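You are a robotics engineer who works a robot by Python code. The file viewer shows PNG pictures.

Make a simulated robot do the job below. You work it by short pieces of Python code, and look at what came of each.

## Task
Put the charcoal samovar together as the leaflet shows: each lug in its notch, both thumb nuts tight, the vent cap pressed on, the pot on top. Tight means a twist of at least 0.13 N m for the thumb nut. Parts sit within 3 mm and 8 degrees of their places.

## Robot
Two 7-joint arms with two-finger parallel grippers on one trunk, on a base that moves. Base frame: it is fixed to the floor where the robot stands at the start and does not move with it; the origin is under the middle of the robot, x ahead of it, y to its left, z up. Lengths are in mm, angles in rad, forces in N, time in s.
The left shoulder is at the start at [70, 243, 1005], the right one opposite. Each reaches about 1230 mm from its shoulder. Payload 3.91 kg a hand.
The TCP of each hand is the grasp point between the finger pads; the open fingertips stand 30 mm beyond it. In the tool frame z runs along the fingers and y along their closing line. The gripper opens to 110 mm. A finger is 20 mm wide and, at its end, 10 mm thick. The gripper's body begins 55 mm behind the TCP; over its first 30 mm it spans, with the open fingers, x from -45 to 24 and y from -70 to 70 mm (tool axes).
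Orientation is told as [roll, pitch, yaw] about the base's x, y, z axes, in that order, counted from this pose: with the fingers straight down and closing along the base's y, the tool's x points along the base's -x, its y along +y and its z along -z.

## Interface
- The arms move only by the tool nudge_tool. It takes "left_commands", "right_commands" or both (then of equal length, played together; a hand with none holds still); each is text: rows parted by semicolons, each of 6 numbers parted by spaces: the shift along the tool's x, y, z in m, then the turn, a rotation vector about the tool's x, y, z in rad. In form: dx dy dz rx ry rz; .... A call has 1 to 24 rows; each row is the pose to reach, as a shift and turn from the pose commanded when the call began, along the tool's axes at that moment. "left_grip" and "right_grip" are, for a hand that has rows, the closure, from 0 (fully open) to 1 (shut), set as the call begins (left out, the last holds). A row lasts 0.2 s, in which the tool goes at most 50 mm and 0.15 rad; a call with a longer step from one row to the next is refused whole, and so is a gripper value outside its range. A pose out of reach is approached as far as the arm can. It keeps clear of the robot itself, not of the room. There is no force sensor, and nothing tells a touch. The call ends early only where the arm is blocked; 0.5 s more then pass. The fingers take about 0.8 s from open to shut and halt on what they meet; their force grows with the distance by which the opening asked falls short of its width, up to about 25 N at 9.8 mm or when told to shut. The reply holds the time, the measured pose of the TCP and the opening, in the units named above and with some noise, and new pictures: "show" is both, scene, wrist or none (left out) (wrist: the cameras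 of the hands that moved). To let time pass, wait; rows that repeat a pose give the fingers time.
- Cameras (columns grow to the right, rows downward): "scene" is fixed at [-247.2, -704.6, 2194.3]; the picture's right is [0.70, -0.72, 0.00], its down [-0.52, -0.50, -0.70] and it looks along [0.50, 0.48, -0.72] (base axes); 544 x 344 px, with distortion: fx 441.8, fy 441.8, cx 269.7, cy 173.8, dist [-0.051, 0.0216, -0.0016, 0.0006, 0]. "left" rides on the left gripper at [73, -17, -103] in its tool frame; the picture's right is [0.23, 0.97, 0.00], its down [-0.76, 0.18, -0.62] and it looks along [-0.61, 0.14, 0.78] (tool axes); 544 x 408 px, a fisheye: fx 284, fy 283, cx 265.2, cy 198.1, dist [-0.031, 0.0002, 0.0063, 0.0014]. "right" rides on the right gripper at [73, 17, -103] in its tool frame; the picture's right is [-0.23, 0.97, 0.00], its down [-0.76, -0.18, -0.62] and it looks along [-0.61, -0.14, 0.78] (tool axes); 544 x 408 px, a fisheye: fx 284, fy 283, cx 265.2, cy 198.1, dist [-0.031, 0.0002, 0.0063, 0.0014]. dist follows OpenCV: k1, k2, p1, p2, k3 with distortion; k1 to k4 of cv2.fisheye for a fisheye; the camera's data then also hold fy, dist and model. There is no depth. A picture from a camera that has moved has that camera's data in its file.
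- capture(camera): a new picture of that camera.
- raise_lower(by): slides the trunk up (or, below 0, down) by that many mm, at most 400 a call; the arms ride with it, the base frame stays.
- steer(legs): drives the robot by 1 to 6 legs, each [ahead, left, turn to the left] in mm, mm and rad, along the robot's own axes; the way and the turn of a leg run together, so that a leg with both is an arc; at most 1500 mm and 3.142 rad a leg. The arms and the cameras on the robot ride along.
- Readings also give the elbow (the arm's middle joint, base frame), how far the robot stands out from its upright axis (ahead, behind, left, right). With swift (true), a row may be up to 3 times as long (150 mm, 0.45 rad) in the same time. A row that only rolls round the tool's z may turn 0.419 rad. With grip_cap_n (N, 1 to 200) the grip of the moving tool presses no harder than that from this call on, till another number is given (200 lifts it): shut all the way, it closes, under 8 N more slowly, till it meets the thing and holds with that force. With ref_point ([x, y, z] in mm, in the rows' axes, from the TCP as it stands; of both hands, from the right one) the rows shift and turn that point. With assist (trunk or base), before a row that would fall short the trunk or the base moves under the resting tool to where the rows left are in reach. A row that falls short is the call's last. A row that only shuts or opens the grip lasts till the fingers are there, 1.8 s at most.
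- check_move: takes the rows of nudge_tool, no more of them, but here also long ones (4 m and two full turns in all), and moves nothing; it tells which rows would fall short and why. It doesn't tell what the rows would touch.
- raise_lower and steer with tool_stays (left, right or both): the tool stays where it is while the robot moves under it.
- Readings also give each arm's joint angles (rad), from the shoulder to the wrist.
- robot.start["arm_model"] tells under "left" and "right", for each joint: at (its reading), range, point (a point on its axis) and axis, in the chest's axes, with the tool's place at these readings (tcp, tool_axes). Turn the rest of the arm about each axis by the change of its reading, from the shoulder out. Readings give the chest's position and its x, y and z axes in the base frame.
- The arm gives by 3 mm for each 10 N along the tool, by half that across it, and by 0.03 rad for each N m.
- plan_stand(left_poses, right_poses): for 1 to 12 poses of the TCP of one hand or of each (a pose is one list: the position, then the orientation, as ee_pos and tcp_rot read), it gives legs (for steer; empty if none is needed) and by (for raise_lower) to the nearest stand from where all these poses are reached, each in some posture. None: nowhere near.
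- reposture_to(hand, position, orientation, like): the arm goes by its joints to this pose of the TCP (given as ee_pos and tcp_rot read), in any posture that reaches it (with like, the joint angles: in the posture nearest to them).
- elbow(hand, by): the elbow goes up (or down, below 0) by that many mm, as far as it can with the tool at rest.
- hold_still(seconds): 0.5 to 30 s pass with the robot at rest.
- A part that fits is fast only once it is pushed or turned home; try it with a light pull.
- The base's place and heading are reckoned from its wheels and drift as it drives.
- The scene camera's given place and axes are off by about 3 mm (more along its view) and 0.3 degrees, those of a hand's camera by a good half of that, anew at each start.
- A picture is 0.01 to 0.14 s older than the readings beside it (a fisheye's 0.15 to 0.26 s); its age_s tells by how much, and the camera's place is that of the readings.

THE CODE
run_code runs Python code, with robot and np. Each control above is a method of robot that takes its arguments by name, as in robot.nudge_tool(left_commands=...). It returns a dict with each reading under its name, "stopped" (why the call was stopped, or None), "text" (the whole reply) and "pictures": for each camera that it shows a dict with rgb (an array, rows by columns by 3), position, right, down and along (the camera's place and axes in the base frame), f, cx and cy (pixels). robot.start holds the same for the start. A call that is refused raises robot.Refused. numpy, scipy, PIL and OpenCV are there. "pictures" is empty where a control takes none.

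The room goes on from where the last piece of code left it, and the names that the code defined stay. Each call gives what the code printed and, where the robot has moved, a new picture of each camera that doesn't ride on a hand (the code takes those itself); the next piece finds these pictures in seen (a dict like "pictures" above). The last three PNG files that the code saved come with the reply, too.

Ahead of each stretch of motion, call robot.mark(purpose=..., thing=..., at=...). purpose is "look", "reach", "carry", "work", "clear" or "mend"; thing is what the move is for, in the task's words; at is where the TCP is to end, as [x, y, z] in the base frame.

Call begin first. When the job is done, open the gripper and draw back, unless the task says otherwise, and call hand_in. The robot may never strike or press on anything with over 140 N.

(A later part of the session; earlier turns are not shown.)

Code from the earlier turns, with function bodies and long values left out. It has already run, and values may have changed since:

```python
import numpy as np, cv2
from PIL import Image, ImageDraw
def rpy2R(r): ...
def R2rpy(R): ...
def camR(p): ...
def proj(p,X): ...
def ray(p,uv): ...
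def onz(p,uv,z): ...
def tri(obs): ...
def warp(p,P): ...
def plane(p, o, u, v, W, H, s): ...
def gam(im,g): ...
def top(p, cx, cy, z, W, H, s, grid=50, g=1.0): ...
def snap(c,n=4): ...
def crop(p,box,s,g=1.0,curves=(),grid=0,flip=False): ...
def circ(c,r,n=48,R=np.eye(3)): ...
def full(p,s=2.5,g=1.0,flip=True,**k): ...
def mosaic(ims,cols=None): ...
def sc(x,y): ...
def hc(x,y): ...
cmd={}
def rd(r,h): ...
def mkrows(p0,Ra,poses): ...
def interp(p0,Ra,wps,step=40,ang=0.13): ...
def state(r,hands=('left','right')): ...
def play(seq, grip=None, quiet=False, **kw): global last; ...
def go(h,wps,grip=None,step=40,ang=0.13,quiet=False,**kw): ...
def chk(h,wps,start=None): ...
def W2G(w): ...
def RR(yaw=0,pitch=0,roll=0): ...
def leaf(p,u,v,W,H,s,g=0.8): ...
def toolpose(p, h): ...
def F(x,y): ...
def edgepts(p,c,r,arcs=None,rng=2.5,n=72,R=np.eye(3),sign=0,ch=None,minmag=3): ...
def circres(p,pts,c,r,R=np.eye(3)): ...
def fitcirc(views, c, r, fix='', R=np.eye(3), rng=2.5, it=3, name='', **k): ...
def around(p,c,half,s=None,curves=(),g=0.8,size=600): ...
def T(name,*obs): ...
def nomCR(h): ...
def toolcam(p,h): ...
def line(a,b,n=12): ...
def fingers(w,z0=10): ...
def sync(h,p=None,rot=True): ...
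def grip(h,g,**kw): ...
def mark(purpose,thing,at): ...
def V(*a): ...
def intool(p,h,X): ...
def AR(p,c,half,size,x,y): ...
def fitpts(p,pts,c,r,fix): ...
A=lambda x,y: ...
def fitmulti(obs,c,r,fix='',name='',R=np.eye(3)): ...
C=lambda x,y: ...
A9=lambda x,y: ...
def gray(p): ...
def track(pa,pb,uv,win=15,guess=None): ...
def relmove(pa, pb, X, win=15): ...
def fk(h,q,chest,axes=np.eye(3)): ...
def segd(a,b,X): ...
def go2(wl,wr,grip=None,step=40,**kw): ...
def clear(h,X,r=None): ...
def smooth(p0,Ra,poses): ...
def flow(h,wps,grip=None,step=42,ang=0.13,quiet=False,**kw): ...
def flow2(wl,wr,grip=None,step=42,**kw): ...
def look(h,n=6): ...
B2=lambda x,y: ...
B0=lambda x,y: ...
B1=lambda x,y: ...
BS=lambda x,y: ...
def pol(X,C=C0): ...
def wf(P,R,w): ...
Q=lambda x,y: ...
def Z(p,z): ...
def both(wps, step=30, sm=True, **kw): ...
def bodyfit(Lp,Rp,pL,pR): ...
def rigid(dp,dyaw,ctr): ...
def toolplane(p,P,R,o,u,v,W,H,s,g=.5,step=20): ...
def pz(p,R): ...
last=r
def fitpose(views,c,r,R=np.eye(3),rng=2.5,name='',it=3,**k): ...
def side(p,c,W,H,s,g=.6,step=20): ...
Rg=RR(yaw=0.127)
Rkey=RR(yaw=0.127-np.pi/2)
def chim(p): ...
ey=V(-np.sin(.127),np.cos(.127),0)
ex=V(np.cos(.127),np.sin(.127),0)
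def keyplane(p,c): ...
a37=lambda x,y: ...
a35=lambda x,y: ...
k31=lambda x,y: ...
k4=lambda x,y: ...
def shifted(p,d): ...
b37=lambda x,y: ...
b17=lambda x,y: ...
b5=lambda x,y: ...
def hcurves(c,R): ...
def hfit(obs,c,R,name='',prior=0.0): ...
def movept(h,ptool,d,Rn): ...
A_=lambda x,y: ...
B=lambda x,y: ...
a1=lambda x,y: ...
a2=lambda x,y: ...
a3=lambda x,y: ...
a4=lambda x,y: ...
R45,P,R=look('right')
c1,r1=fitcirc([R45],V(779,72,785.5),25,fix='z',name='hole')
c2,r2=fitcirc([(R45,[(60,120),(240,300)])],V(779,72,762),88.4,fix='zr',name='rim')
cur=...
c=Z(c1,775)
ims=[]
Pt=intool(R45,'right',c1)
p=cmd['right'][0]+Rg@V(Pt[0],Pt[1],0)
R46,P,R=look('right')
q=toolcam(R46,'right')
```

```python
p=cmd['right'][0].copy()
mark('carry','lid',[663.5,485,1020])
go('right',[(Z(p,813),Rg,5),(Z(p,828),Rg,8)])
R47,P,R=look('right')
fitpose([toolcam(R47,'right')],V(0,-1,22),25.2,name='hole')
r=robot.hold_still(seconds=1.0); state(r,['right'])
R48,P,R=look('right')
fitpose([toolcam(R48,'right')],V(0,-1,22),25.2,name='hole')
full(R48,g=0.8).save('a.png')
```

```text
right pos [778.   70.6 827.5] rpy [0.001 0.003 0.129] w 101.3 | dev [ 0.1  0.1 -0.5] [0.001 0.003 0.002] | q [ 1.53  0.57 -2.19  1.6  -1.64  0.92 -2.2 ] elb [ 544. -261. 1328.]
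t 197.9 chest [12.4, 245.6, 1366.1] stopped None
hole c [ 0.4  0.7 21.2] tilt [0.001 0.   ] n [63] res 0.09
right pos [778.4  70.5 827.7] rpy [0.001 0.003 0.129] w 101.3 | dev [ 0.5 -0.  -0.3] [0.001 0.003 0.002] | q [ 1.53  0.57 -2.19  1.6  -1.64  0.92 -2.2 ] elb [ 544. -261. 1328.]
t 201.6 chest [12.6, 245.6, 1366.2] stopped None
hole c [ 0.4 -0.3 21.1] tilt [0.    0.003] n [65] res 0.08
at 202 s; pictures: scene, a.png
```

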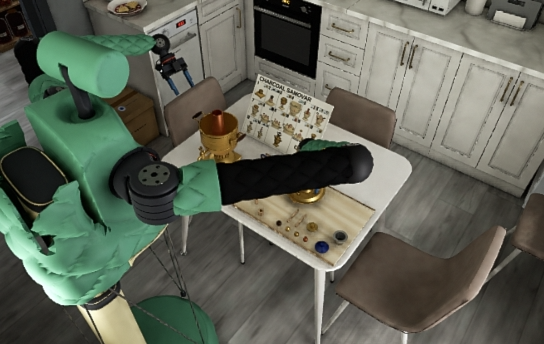

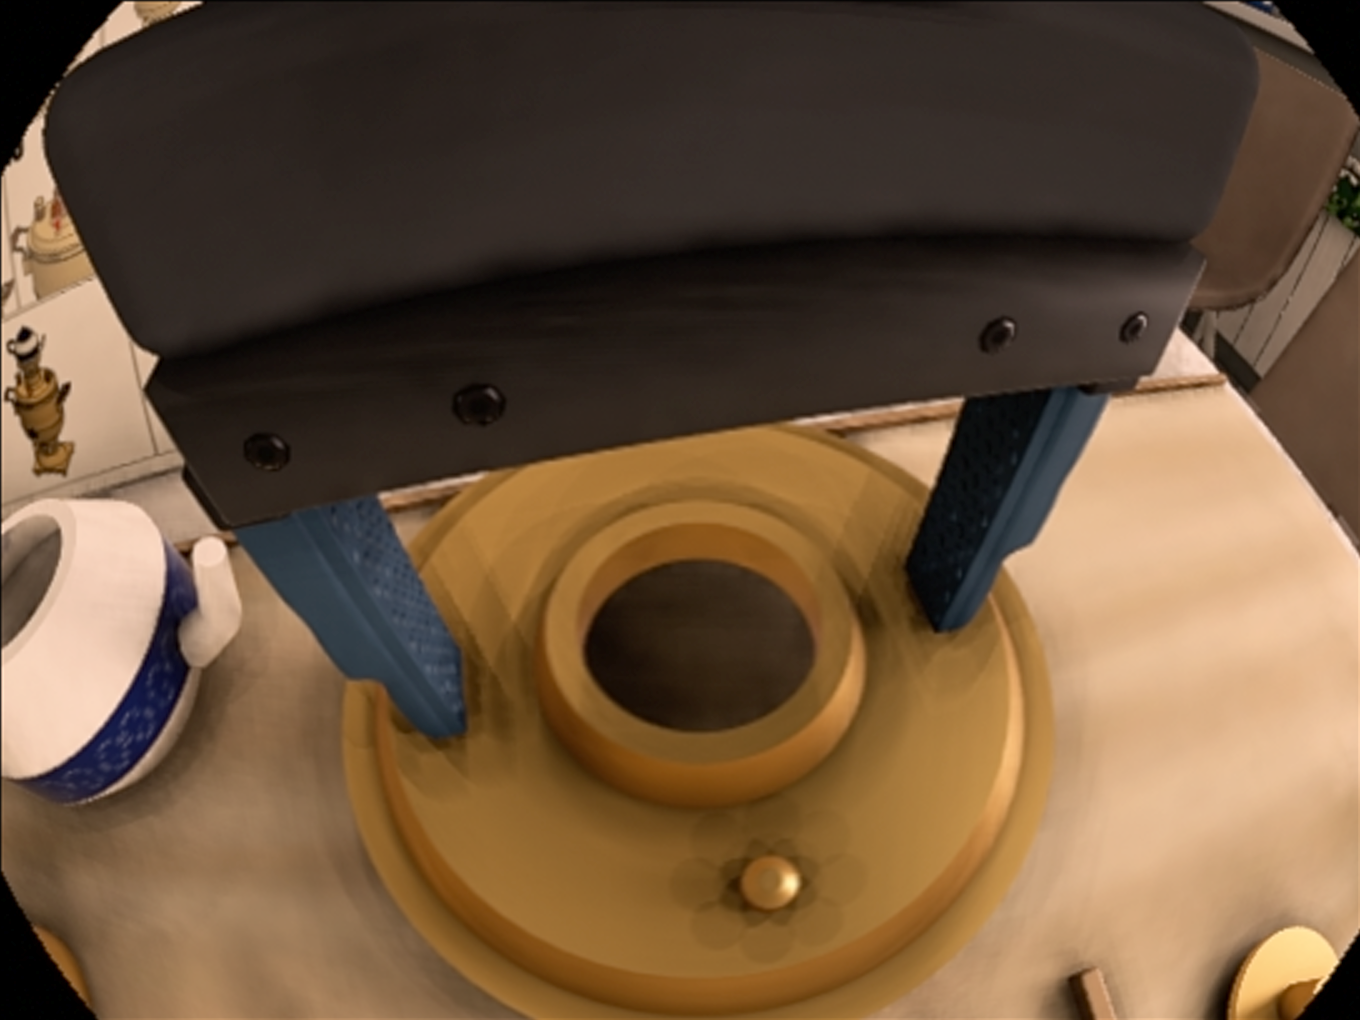

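```python
import time
fr=[]
for i in range(10):
    r=robot.capture(camera='right'); fr.append((r['clock'] if 'clock' in r else None,r['pictures']['right']))
for t,p in fr:
    fitcirc([toolcam(p,'right')],V(0.3,-0.3,21.2),25.2,fix='r',name=str(t))
```

```text
None c [ 0.4 -0.5 21.3] r 25.2 n [68] res 0.10
None c [ 0.3 -0.  21.3] r 25.2 n [66] res 0.10
None c [ 0.3 -0.7 21.4] r 25.2 n [69] res 0.10
None c [ 0.3  0.1 21.3] r 25.2 n [67] res 0.10
None c [ 0.4 -0.3 21.3] r 25.2 n [68] res 0.10
None c [ 0.3 -0.4 21.3] r 25.2 n [68] res 0.10
None c [ 0.4 -0.6 21.3] r 25.2 n [70] res 0.10
None c [ 0.3 -0.2 21.3] r 25.2 n [69] res 0.09
None c [ 0.3 -0.6 21.3] r 25.2 n [70] res 0.10
None c [ 0.4 -0.1 21.2] r 25.2 n [69] res 0.09
at 205 s; pictures: none, as the robot has not moved
```

```python
AX=V(663.5,485,0)
wps=[(V(772,70,870),Rg,18),(V(750,110,980),Rg,30),(V(712,240,1085),Rg,32),(V(678,380,1102),Rg,30),(V(666,460,1100),Rg,22),(Z(AX,1098),Rg,12)]
r=chk('right',[(w[0],w[1]) for w in wps]+[(Z(AX,1015),Rg)])
```

```text
every row is in reach
at 208 s; pictures: scene
```

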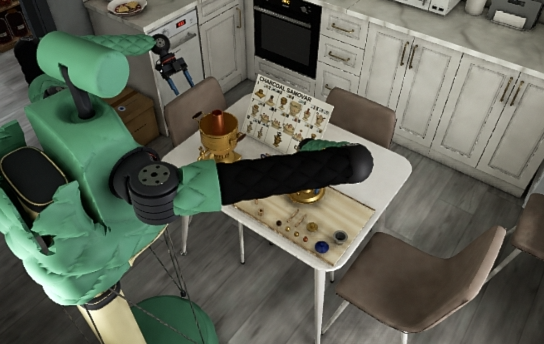

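```python
mark('carry','lid',Z(AX,1020))
wps=[(V(772,70,870),Rg,21),(V(750,110,980),Rg,32),(V(712,240,1085),Rg,35),(V(678,380,1102),Rg,36),(V(666,460,1100),Rg,28),(Z(AX,1098),Rg,13)]
print(len(interp(*cmd['right'],wps)))
flow('right',wps)
robot.hold_still(seconds=0.5)
R49,P,R=look('right'); L60,PL,RL=look('left')
fitpose([toolcam(R49,'right')],V(0,-0.3,21.3),25.2,name='hole')
full(R49,g=0.8).save('a.png'); full(L60,g=0.8).save('b.png')
```

```text
22
right pos [ 664.4  484.9 1097.2] rpy [0.    0.003 0.129] w 101.3 | dev [ 0.9 -0.1 -0.8] [-0.     0.003  0.002] | q [ 1.78  0.05 -1.94  1.67 -1.38  1.19 -1.72] elb [ 603.   12. 1469.]
t 213.2 chest [12.3, 250.7, 1366.4] stopped None
hole c [ 0.4 -0.3 21.2] tilt [-0.001  0.003] n [71] res 0.09
at 215 s; pictures: scene, a.png, b.png
```

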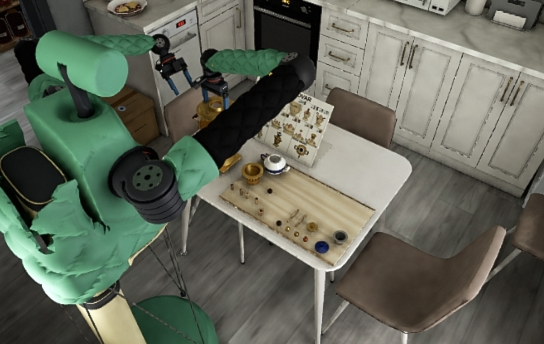

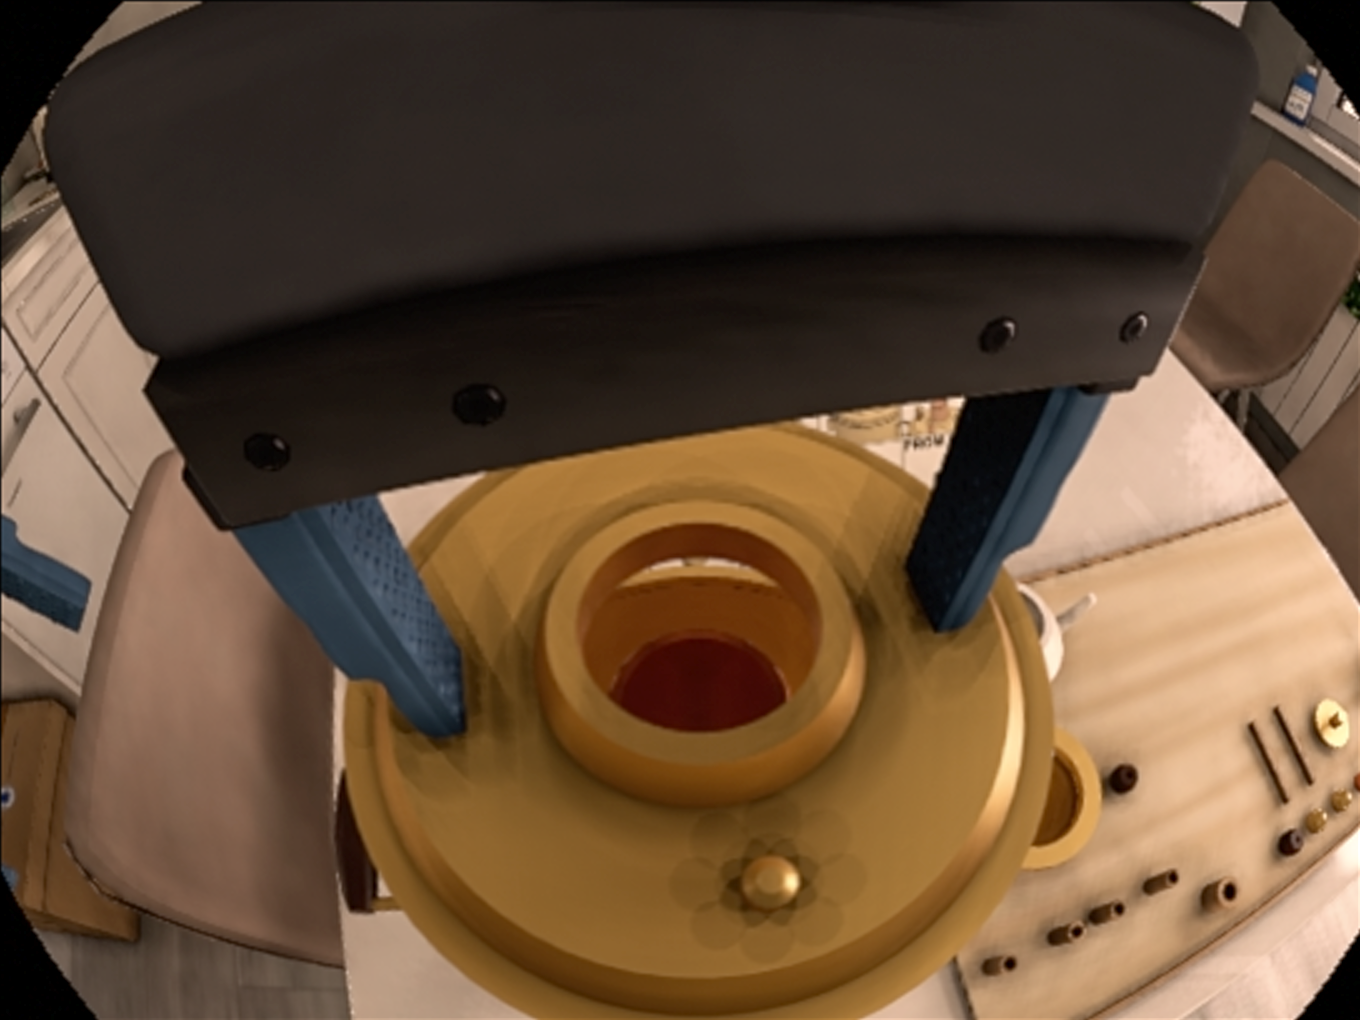

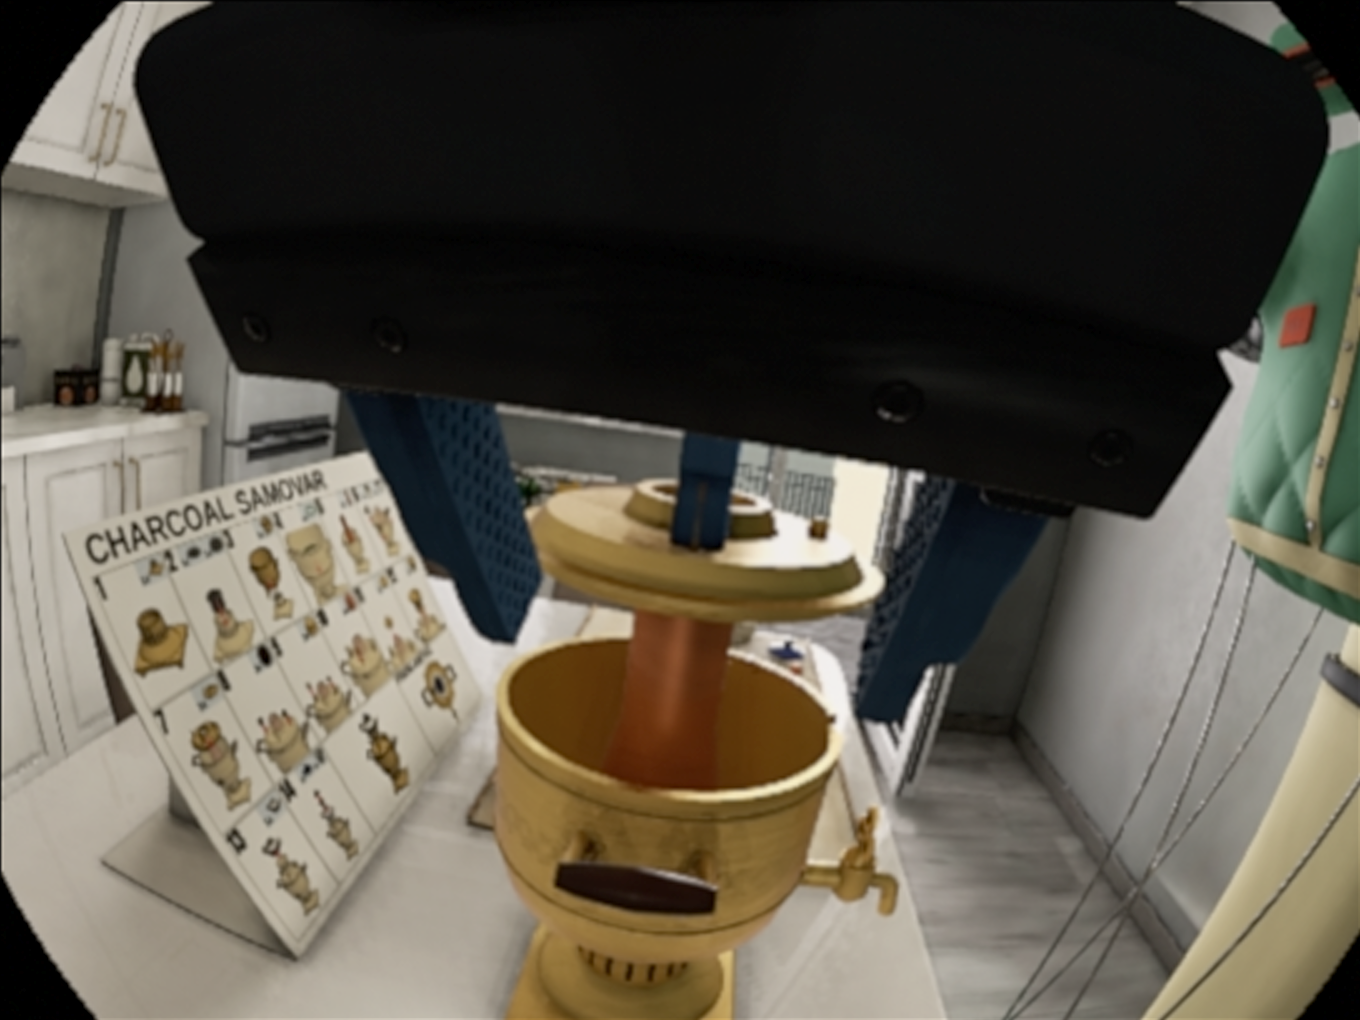

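```python
H=P+R@V(0.4,-0.3,21.2); print('hole top (right cam)',H)
cc,rr=fitcirc([(R49,[(-60,70)])],V(664,485,1033),19.8,fix='zr',name='chim inner',ch=(0.3,1,0.3),rng=3)
cur=[circ(cc,19.8),circ(cc,23.1),circ(H,25.2)]
a=around(R49,H-V(0,0,12),62,size=800,curves=cur,g=0.6)
# left
cl,_=fitcirc([(L60,[(20,160)])],V(663.5,485,972.5),81,fix='zr',name='rim inner L')
cl2,_=fitcirc([(L60,[(-30,30),(150,210)])],V(663.5,485,972.5),86.3,fix='yzr',name='rim outer L')
cur=[circ(Z(cl,972.5),86.3,72),circ(H,31.5),circ(H-V(0,0,23.5),88.4,72),line(Z(cl,1000)+ex*23.1,Z(cl,1033)+ex*23.1),line(Z(cl,1000)-ex*23.1,Z(cl,1033)-ex*23.1)]
b=around(L60,V(663,485,1020),90,size=1100,curves=cur,g=0.8)
a.save('a.png'); b.save('b.png')
```

```text
hole top (right cam) [ 663.53984622  485.95961727 1074.86708283]
chim inner c [ 664.   483.5 1033. ] r 19.8 n [18] res 0.30
rim inner L c [667.5 485.9 972.5] r 81.0 n [29] res 0.10
rim outer L c [661.8 485.  972.5] r 86.3 n [15] res 0.23
at 215 s; pictures: a.png, b.png
```

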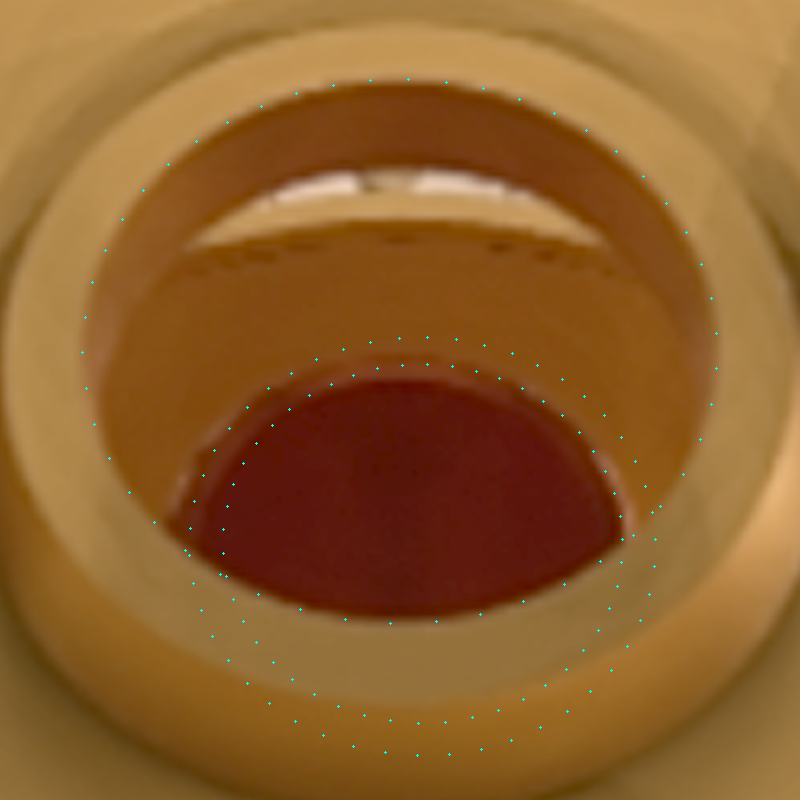

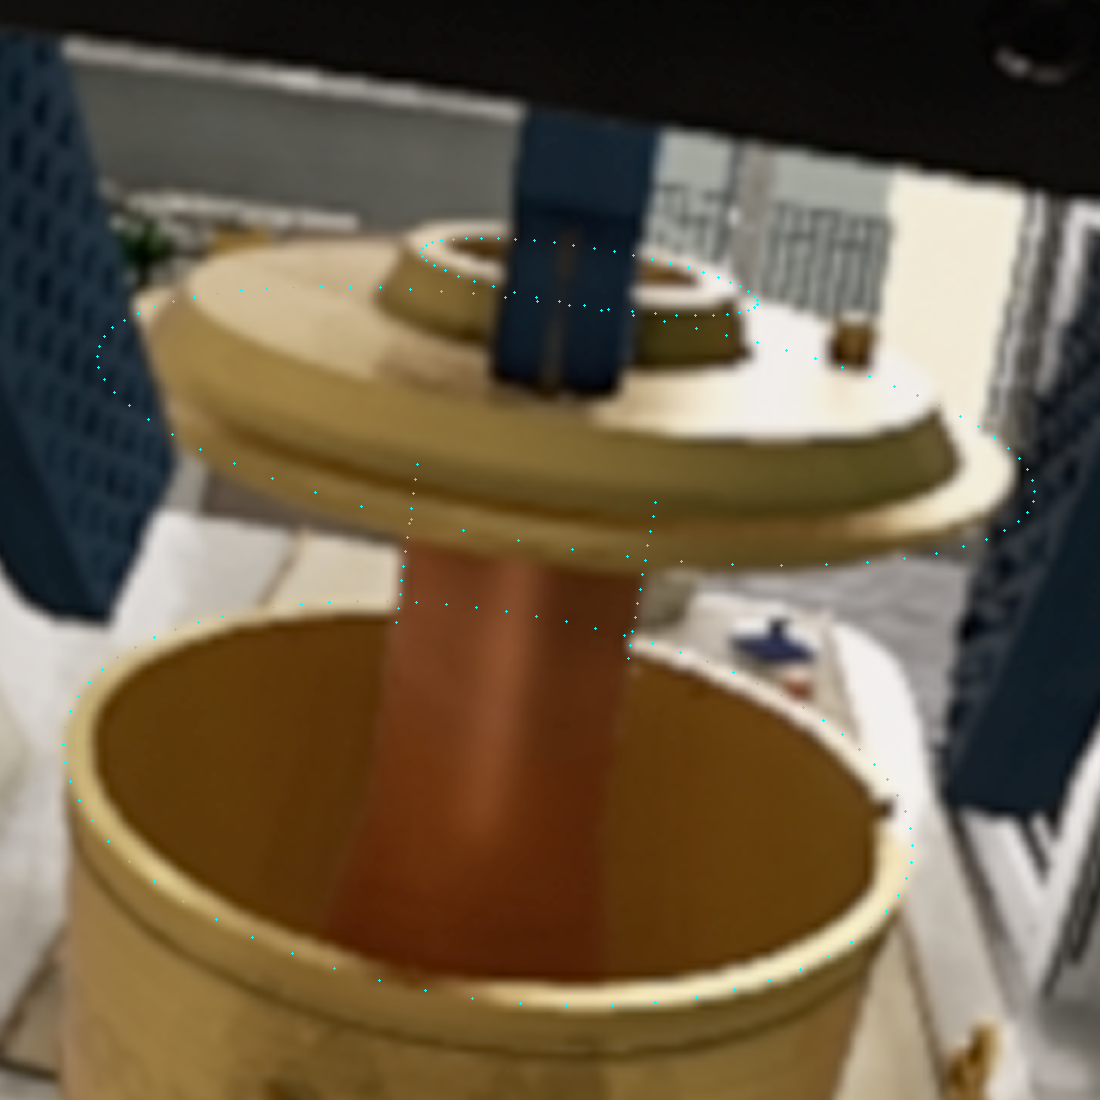

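```python
cH=H-V(0,0,12)
pts=[AR(R49,cH,62,800,x,y) for x,y in [(203,520),(240,448),(300,402),(400,378),(500,398),(570,442),(620,510)]]
cc,_=fitmulti([(R49,pts)],V(663,485,1033),19.8,fix='zr')
cc,rr=fitcirc([(R49,[(-60,70)])],cc,19.8,fix='zr',name='chim inner',ch=(1,1,0.3),rng=1.5)
cb,rb=fitcirc([(R49,[(-12,20)])],V(663,485,972.5),81,fix='yzr',name='rim far inner',sign=1)
fitcirc([(L60,[(20,160)])],H+V(3.5,0,1)-V(0,0,10.5),71,fix='yr',name='lid top edge L')
fitcirc([(L60,[(20,160)])],H+V(3.5,0,1)-V(0,0,10.5),71,fix='y',name='lid top edge L')
fitcirc([(R49,[(120,240)])],H-V(0,0,10.5),71,fix='xy',name='lid top edge R')
print(PL)
```

```text
[ 662.9  485.3 1033.    19.8] [-1.  -0.5  0.   0.5  0.3 -0.9 -2.9]
chim inner c [ 662.6  486.  1033. ] r 19.8 n [27] res 0.10
rim far inner c [662.7 485.  972.5] r 81.0 n [7] res 0.10
lid top edge L c [ 666.1  486.  1065. ] r 71.0 n [27] res 0.10
lid top edge L c [ 666.3  486.  1064.9] r 70.6 n [27] res 0.09
lid top edge R c [ 663.5  486.  1062. ] r 71.3 n [24] res 0.15
[ 638.79661528  677.77138617 1097.83166018]
at 215 s; pictures: none, as the robot has not moved
```

```python
p=cmd['right'][0].copy()
go('right',[(Z(p,1076),Rg,11),(Z(p,1060),Rg,4)])
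d=rd(last,'right')[0][2]-1060
if d<2: go('right',[(Z(p,1033),Rg,9)])
robot.hold_still(seconds=0.5)
R50,P,R=look('right'); L61,PL,RL=look('left')
hc,hR=fitpose([(toolcam(R50,'right'),[(-100,100)])],V(0.4,-0.3,21.3),25.2,name='hole')
full(R50,g=0.8).save('a.png'); around(L61,V(663,485,990),90,size=1100,g=0.8).save('b.png')
```

```text
right pos [ 663.9  487.3 1059.1] rpy [0.001 0.003 0.129] w 101.3 | dev [ 0.4  2.3 -0.9] [0.001 0.003 0.002] | q [ 1.74  0.04 -1.97  1.65 -1.42  1.17 -1.72] elb [ 608.   18. 1442.]
t 218.7 chest [12.2, 250.9, 1366.4] stopped None
right pos [ 665.4  484.6 1031.2] rpy [0.001 0.003 0.129] w 101.3 | dev [ 1.9 -0.4 -1.8] [0.001 0.003 0.002] | q [ 1.72  0.03 -2.    1.64 -1.44  1.13 -1.71] elb [ 610.   21. 1434.]
t 219.8 chest [12.3, 251.0, 1365.9] stopped None
hole c [ 1.6 -0.5 14.2] tilt [-0.189 -0.304] n [28] res 0.35
at 221 s; pictures: scene, a.png, b.png
```

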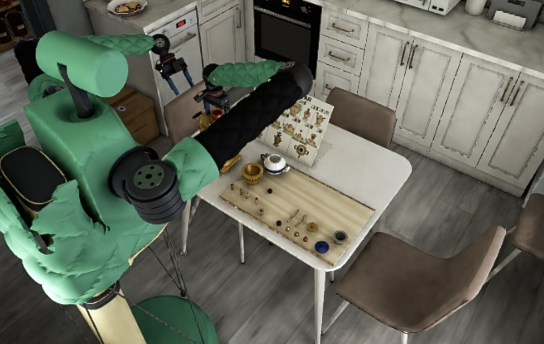

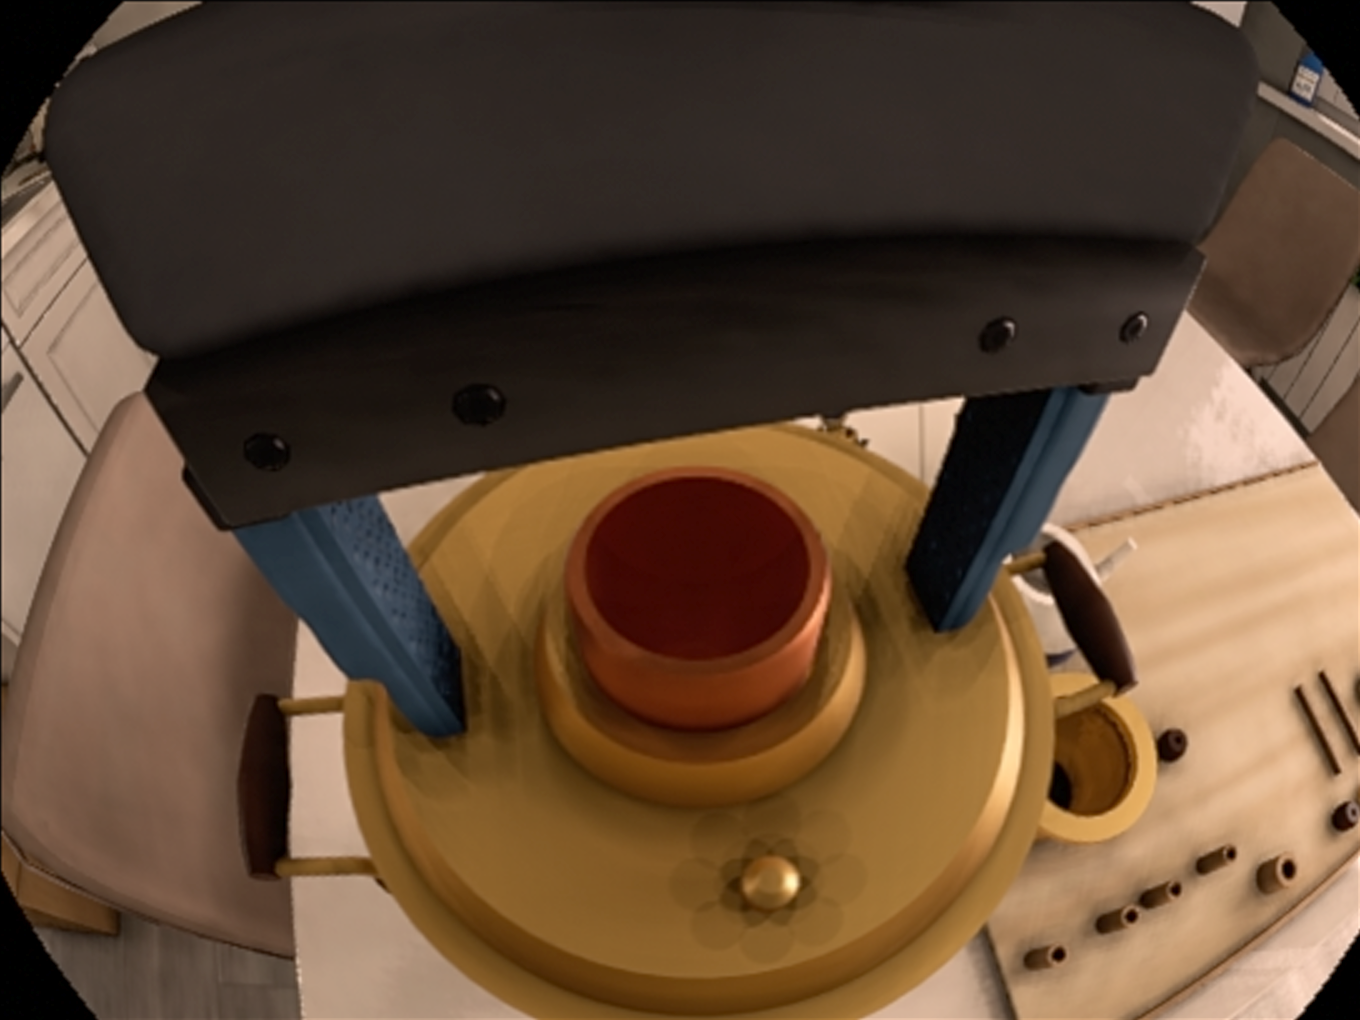

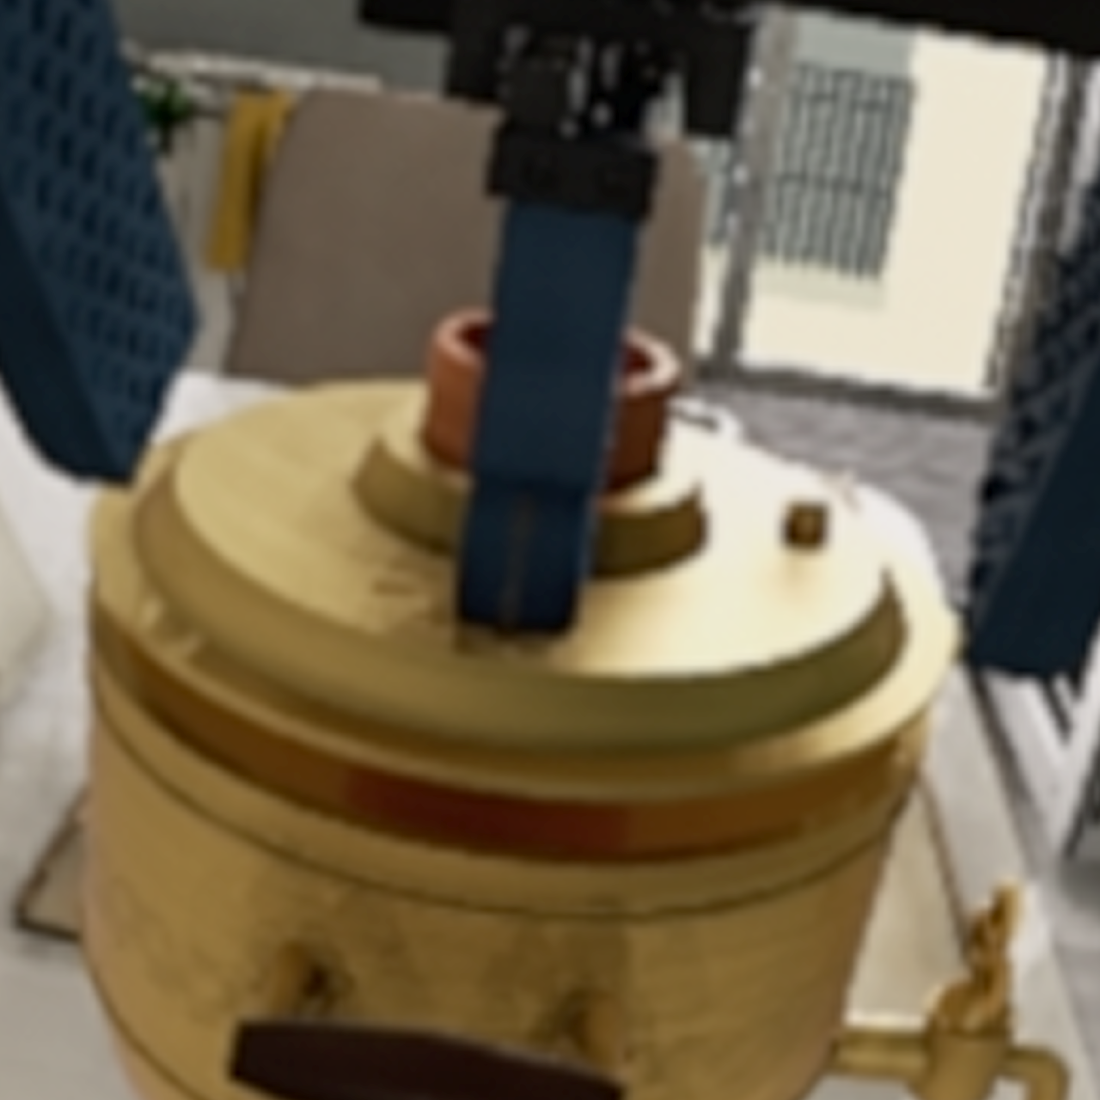

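```python
q=toolcam(R50,'right')
ct,_=fitcirc([q],V(0,0,-2),19.8,fix='r',name='chimney top (tool)')
fitcirc([(q,[(-100,100)])],V(0.4,-0.3,21.3),31.5,fix='zr',name='collar top (tool)')
fitcirc([(q,[(-70,70)])],V(0.4,-0.3,34),71.3,fix='r',name='lid top (tool)')
# top views in the tool frame: right = -y, down = +x
def ttop(q,c,W,H,s,g=0.7,grid=10):
    im=Image.fromarray(gam(plane(q,c,[0,-1,0],[1,0,0],W,H,s),g)); d=ImageDraw.Draw(im)
    for x in np.arange(np.ceil((c[0]-H/2)/grid)*grid,c[0]+H/2,grid):
        r_=(x-c[0]+H/2)*s; d.text((2,r_-5),'%g'%x,fill=(0,255,255))
        for y in np.arange(np.ceil((c[1]-W/2)/grid)*grid,c[1]+W/2,grid):
            cc=(c[1]+W/2-y)*s; d.line([cc-3,r_,cc+3,r_],fill=(0,255,255)); d.line([cc,r_-3,cc,r_+3],fill=(0,255,255))
    for y in np.arange(np.ceil((c[1]-W/2)/grid)*grid,c[1]+W/2,grid): d.text(((c[1]+W/2-y)*s-8,2),'%g'%y,fill=(0,255,255))
    return im
zh=ct[2]+(1033-961)
mosaic([ttop(q,V(0,120,zh),50,100,10),ttop(q,V(0,-120,zh),50,100,10),ttop(q,V(55,0,25),25,50,20,grid=5)]).save('a.png')
```

```text
chimney top (tool) c [ 2.5  0.7 -2.5] r 19.8 n [72] res 0.09
collar top (tool) c [ 0.4 -0.2 21.3] r 31.5 n [37] res 0.10
lid top (tool) c [ 0.3 -0.2 33.8] r 71.3 n [26] res 0.04
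at 221 s; pictures: a.png
```

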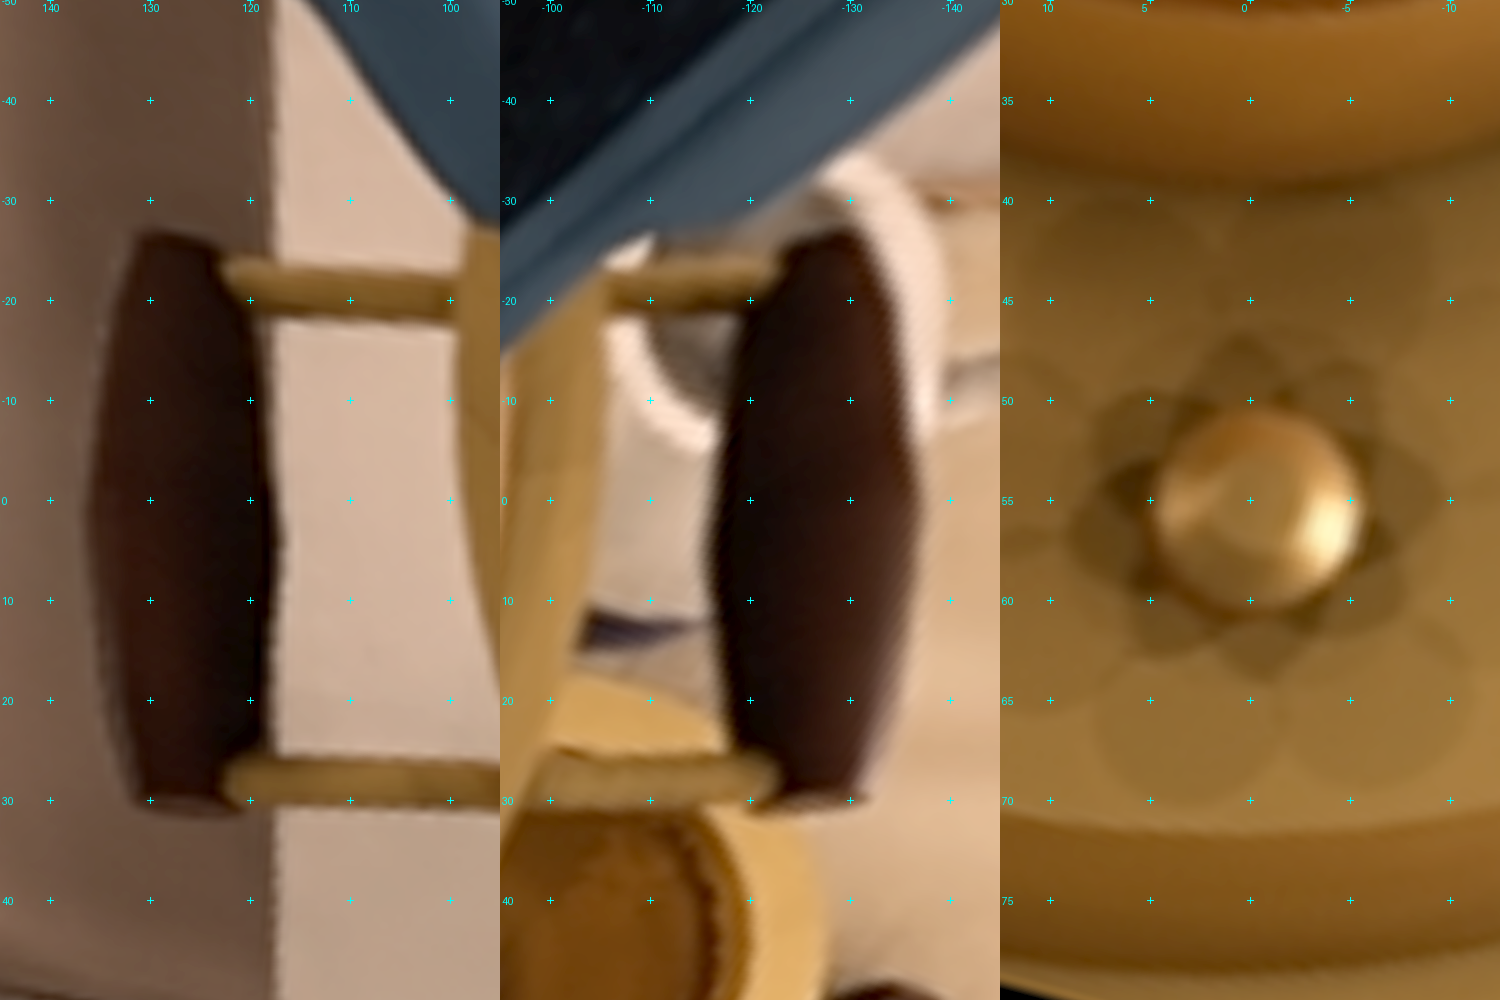

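```python
p=cmd['right'][0]+Rg@V(2.0,0.7,0)
go('right',[(Z(p,1031),Rg,3),(Z(p,1021),Rg,2.5)])
robot.hold_still(seconds=0.5)
R51,P,R=look('right'); L62,PL,RL=look('left')
q=toolcam(R51,'right')
ct,_=fitcirc([q],V(0.5,0,-14),19.8,fix='r',name='chimney top (tool)')
fitcirc([(q,[(-100,100)])],V(0.4,-0.3,21.3),31.5,fix='r',name='collar top (tool)')
fitcirc([(q,[(-70,70)])],V(0.4,-0.3,34),71.3,fix='r',name='lid top (tool)')
full(R51,g=0.8).save('a.png'); around(L62,V(663,485,990),90,size=1100,g=0.8).save('b.png')
```

```text
right pos [ 662.9  484.9 1021.1] rpy [0.001 0.003 0.129] w 101.3 | dev [ 1.5 -0.5  0.1] [0.001 0.003 0.002] | q [ 1.71  0.02 -2.01  1.63 -1.45  1.13 -1.71] elb [ 606.   25. 1427.]
t 225.0 chest [12.3, 250.8, 1365.9] stopped None
chimney top (tool) c [  1.5   0.1 -14.7] r 19.8 n [62] res 0.08
collar top (tool) c [ 0.6 -0.5 20.3] r 31.5 n [37] res 0.09
lid top (tool) c [ 0.3 -0.5 34. ] r 71.3 n [27] res 0.08
at 228 s; pictures: scene, a.png, b.png
```

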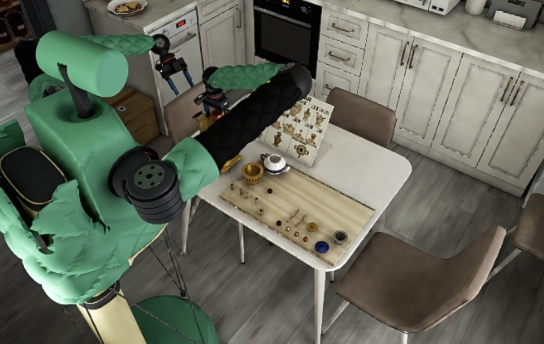

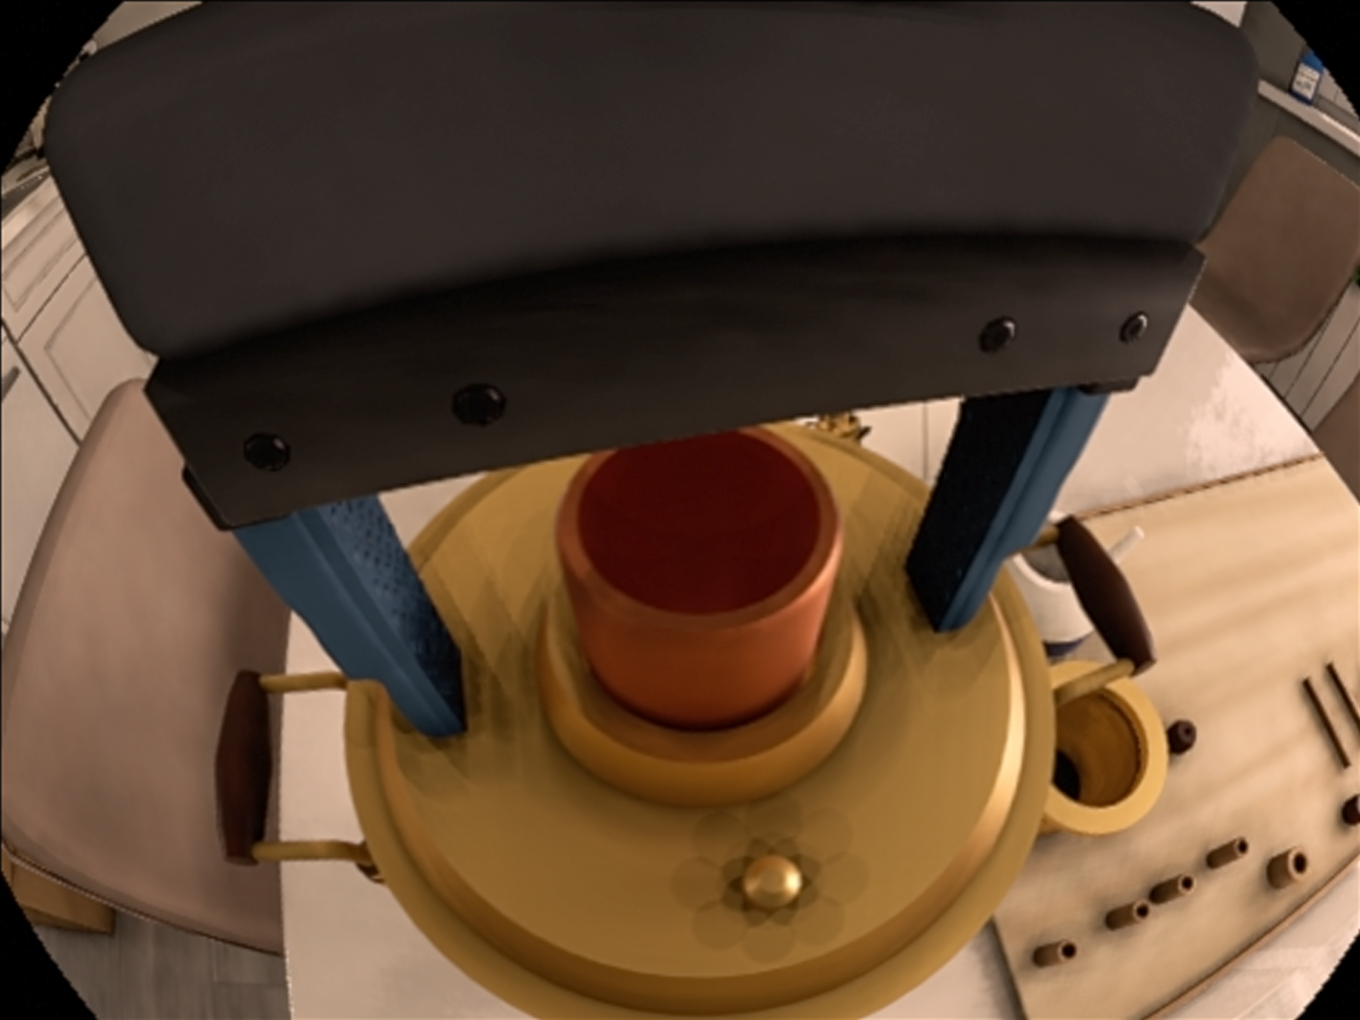

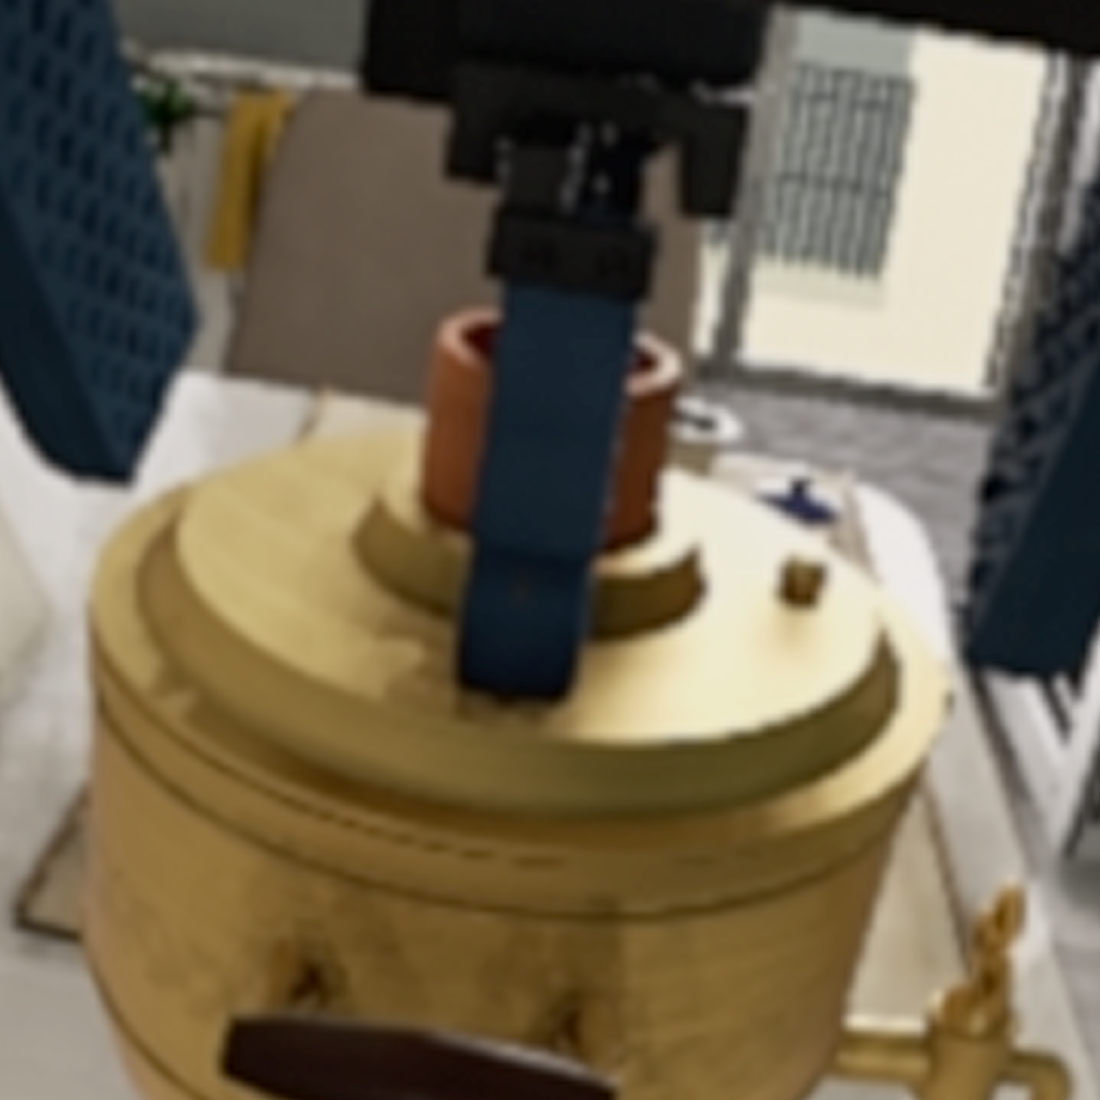

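```python
p=cmd['right'][0]+Rg@V(0.6,0.3,0)
go('right',[(Z(p,1019),Rg,1.0)])
R52,P,R=look('right')
q=toolcam(R52,'right')
ct,_=fitcirc([q],V(0.5,0,-16),19.8,fix='r',name='chimney top (tool)')
fitcirc([(q,[(-70,70)])],V(0.4,-0.3,34),71.3,fix='r',name='lid top (tool)')
mark('clear','lid',Z(p,1019))
grip('right',W2G(86))
robot.hold_still(seconds=0.5)
R53,P,R=look('right'); L63,PL,RL=look('left')
q=toolcam(R53,'right')
ct,_=fitcirc([q],V(0.5,0,-16),19.8,fix='r',name='chimney top (tool)')
fitcirc([(q,[(-70,70)])],V(0.4,-0.3,34),71.3,fix='r',name='lid top (tool)')
full(R53,g=0.8).save('a.png'); around(L63,V(663,485,990),90,size=1100,g=0.8).save('b.png')
```

```text
right pos [ 661.6  486.  1019.4] rpy [0.    0.003 0.129] w 101.3 | dev [0.8 0.3 0.4] [-0.     0.003  0.002] | q [ 1.71  0.02 -2.01  1.63 -1.46  1.13 -1.71] elb [ 612.   29. 1424.]
t 230.4 chest [12.3, 250.7, 1366.0] stopped None
chimney top (tool) c [  1.6  -0.2 -15.6] r 19.8 n [59] res 0.10
lid top (tool) c [ 0.2 -0.9 33.8] r 71.3 n [27] res 0.08
right pos [ 660.   486.3 1018. ] rpy [ 0.002 -0.004  0.129] w 86.0 | dev [-0.8  0.6 -1. ] [ 0.002 -0.004  0.002] | q [ 1.71  0.02 -2.01  1.64 -1.46  1.12 -1.7 ] elb [ 612.   29. 1424.]
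t 232.0 chest [11.9, 250.8, 1365.9] stopped None
chimney top (tool) c [ -0.1  -0.8 -15.5] r 19.8 n [56] res 0.10
lid top (tool) c [-1.  -1.6 33.4] r 71.3 n [26] res 0.08
at 233 s; pictures: scene, a.png, b.png
```

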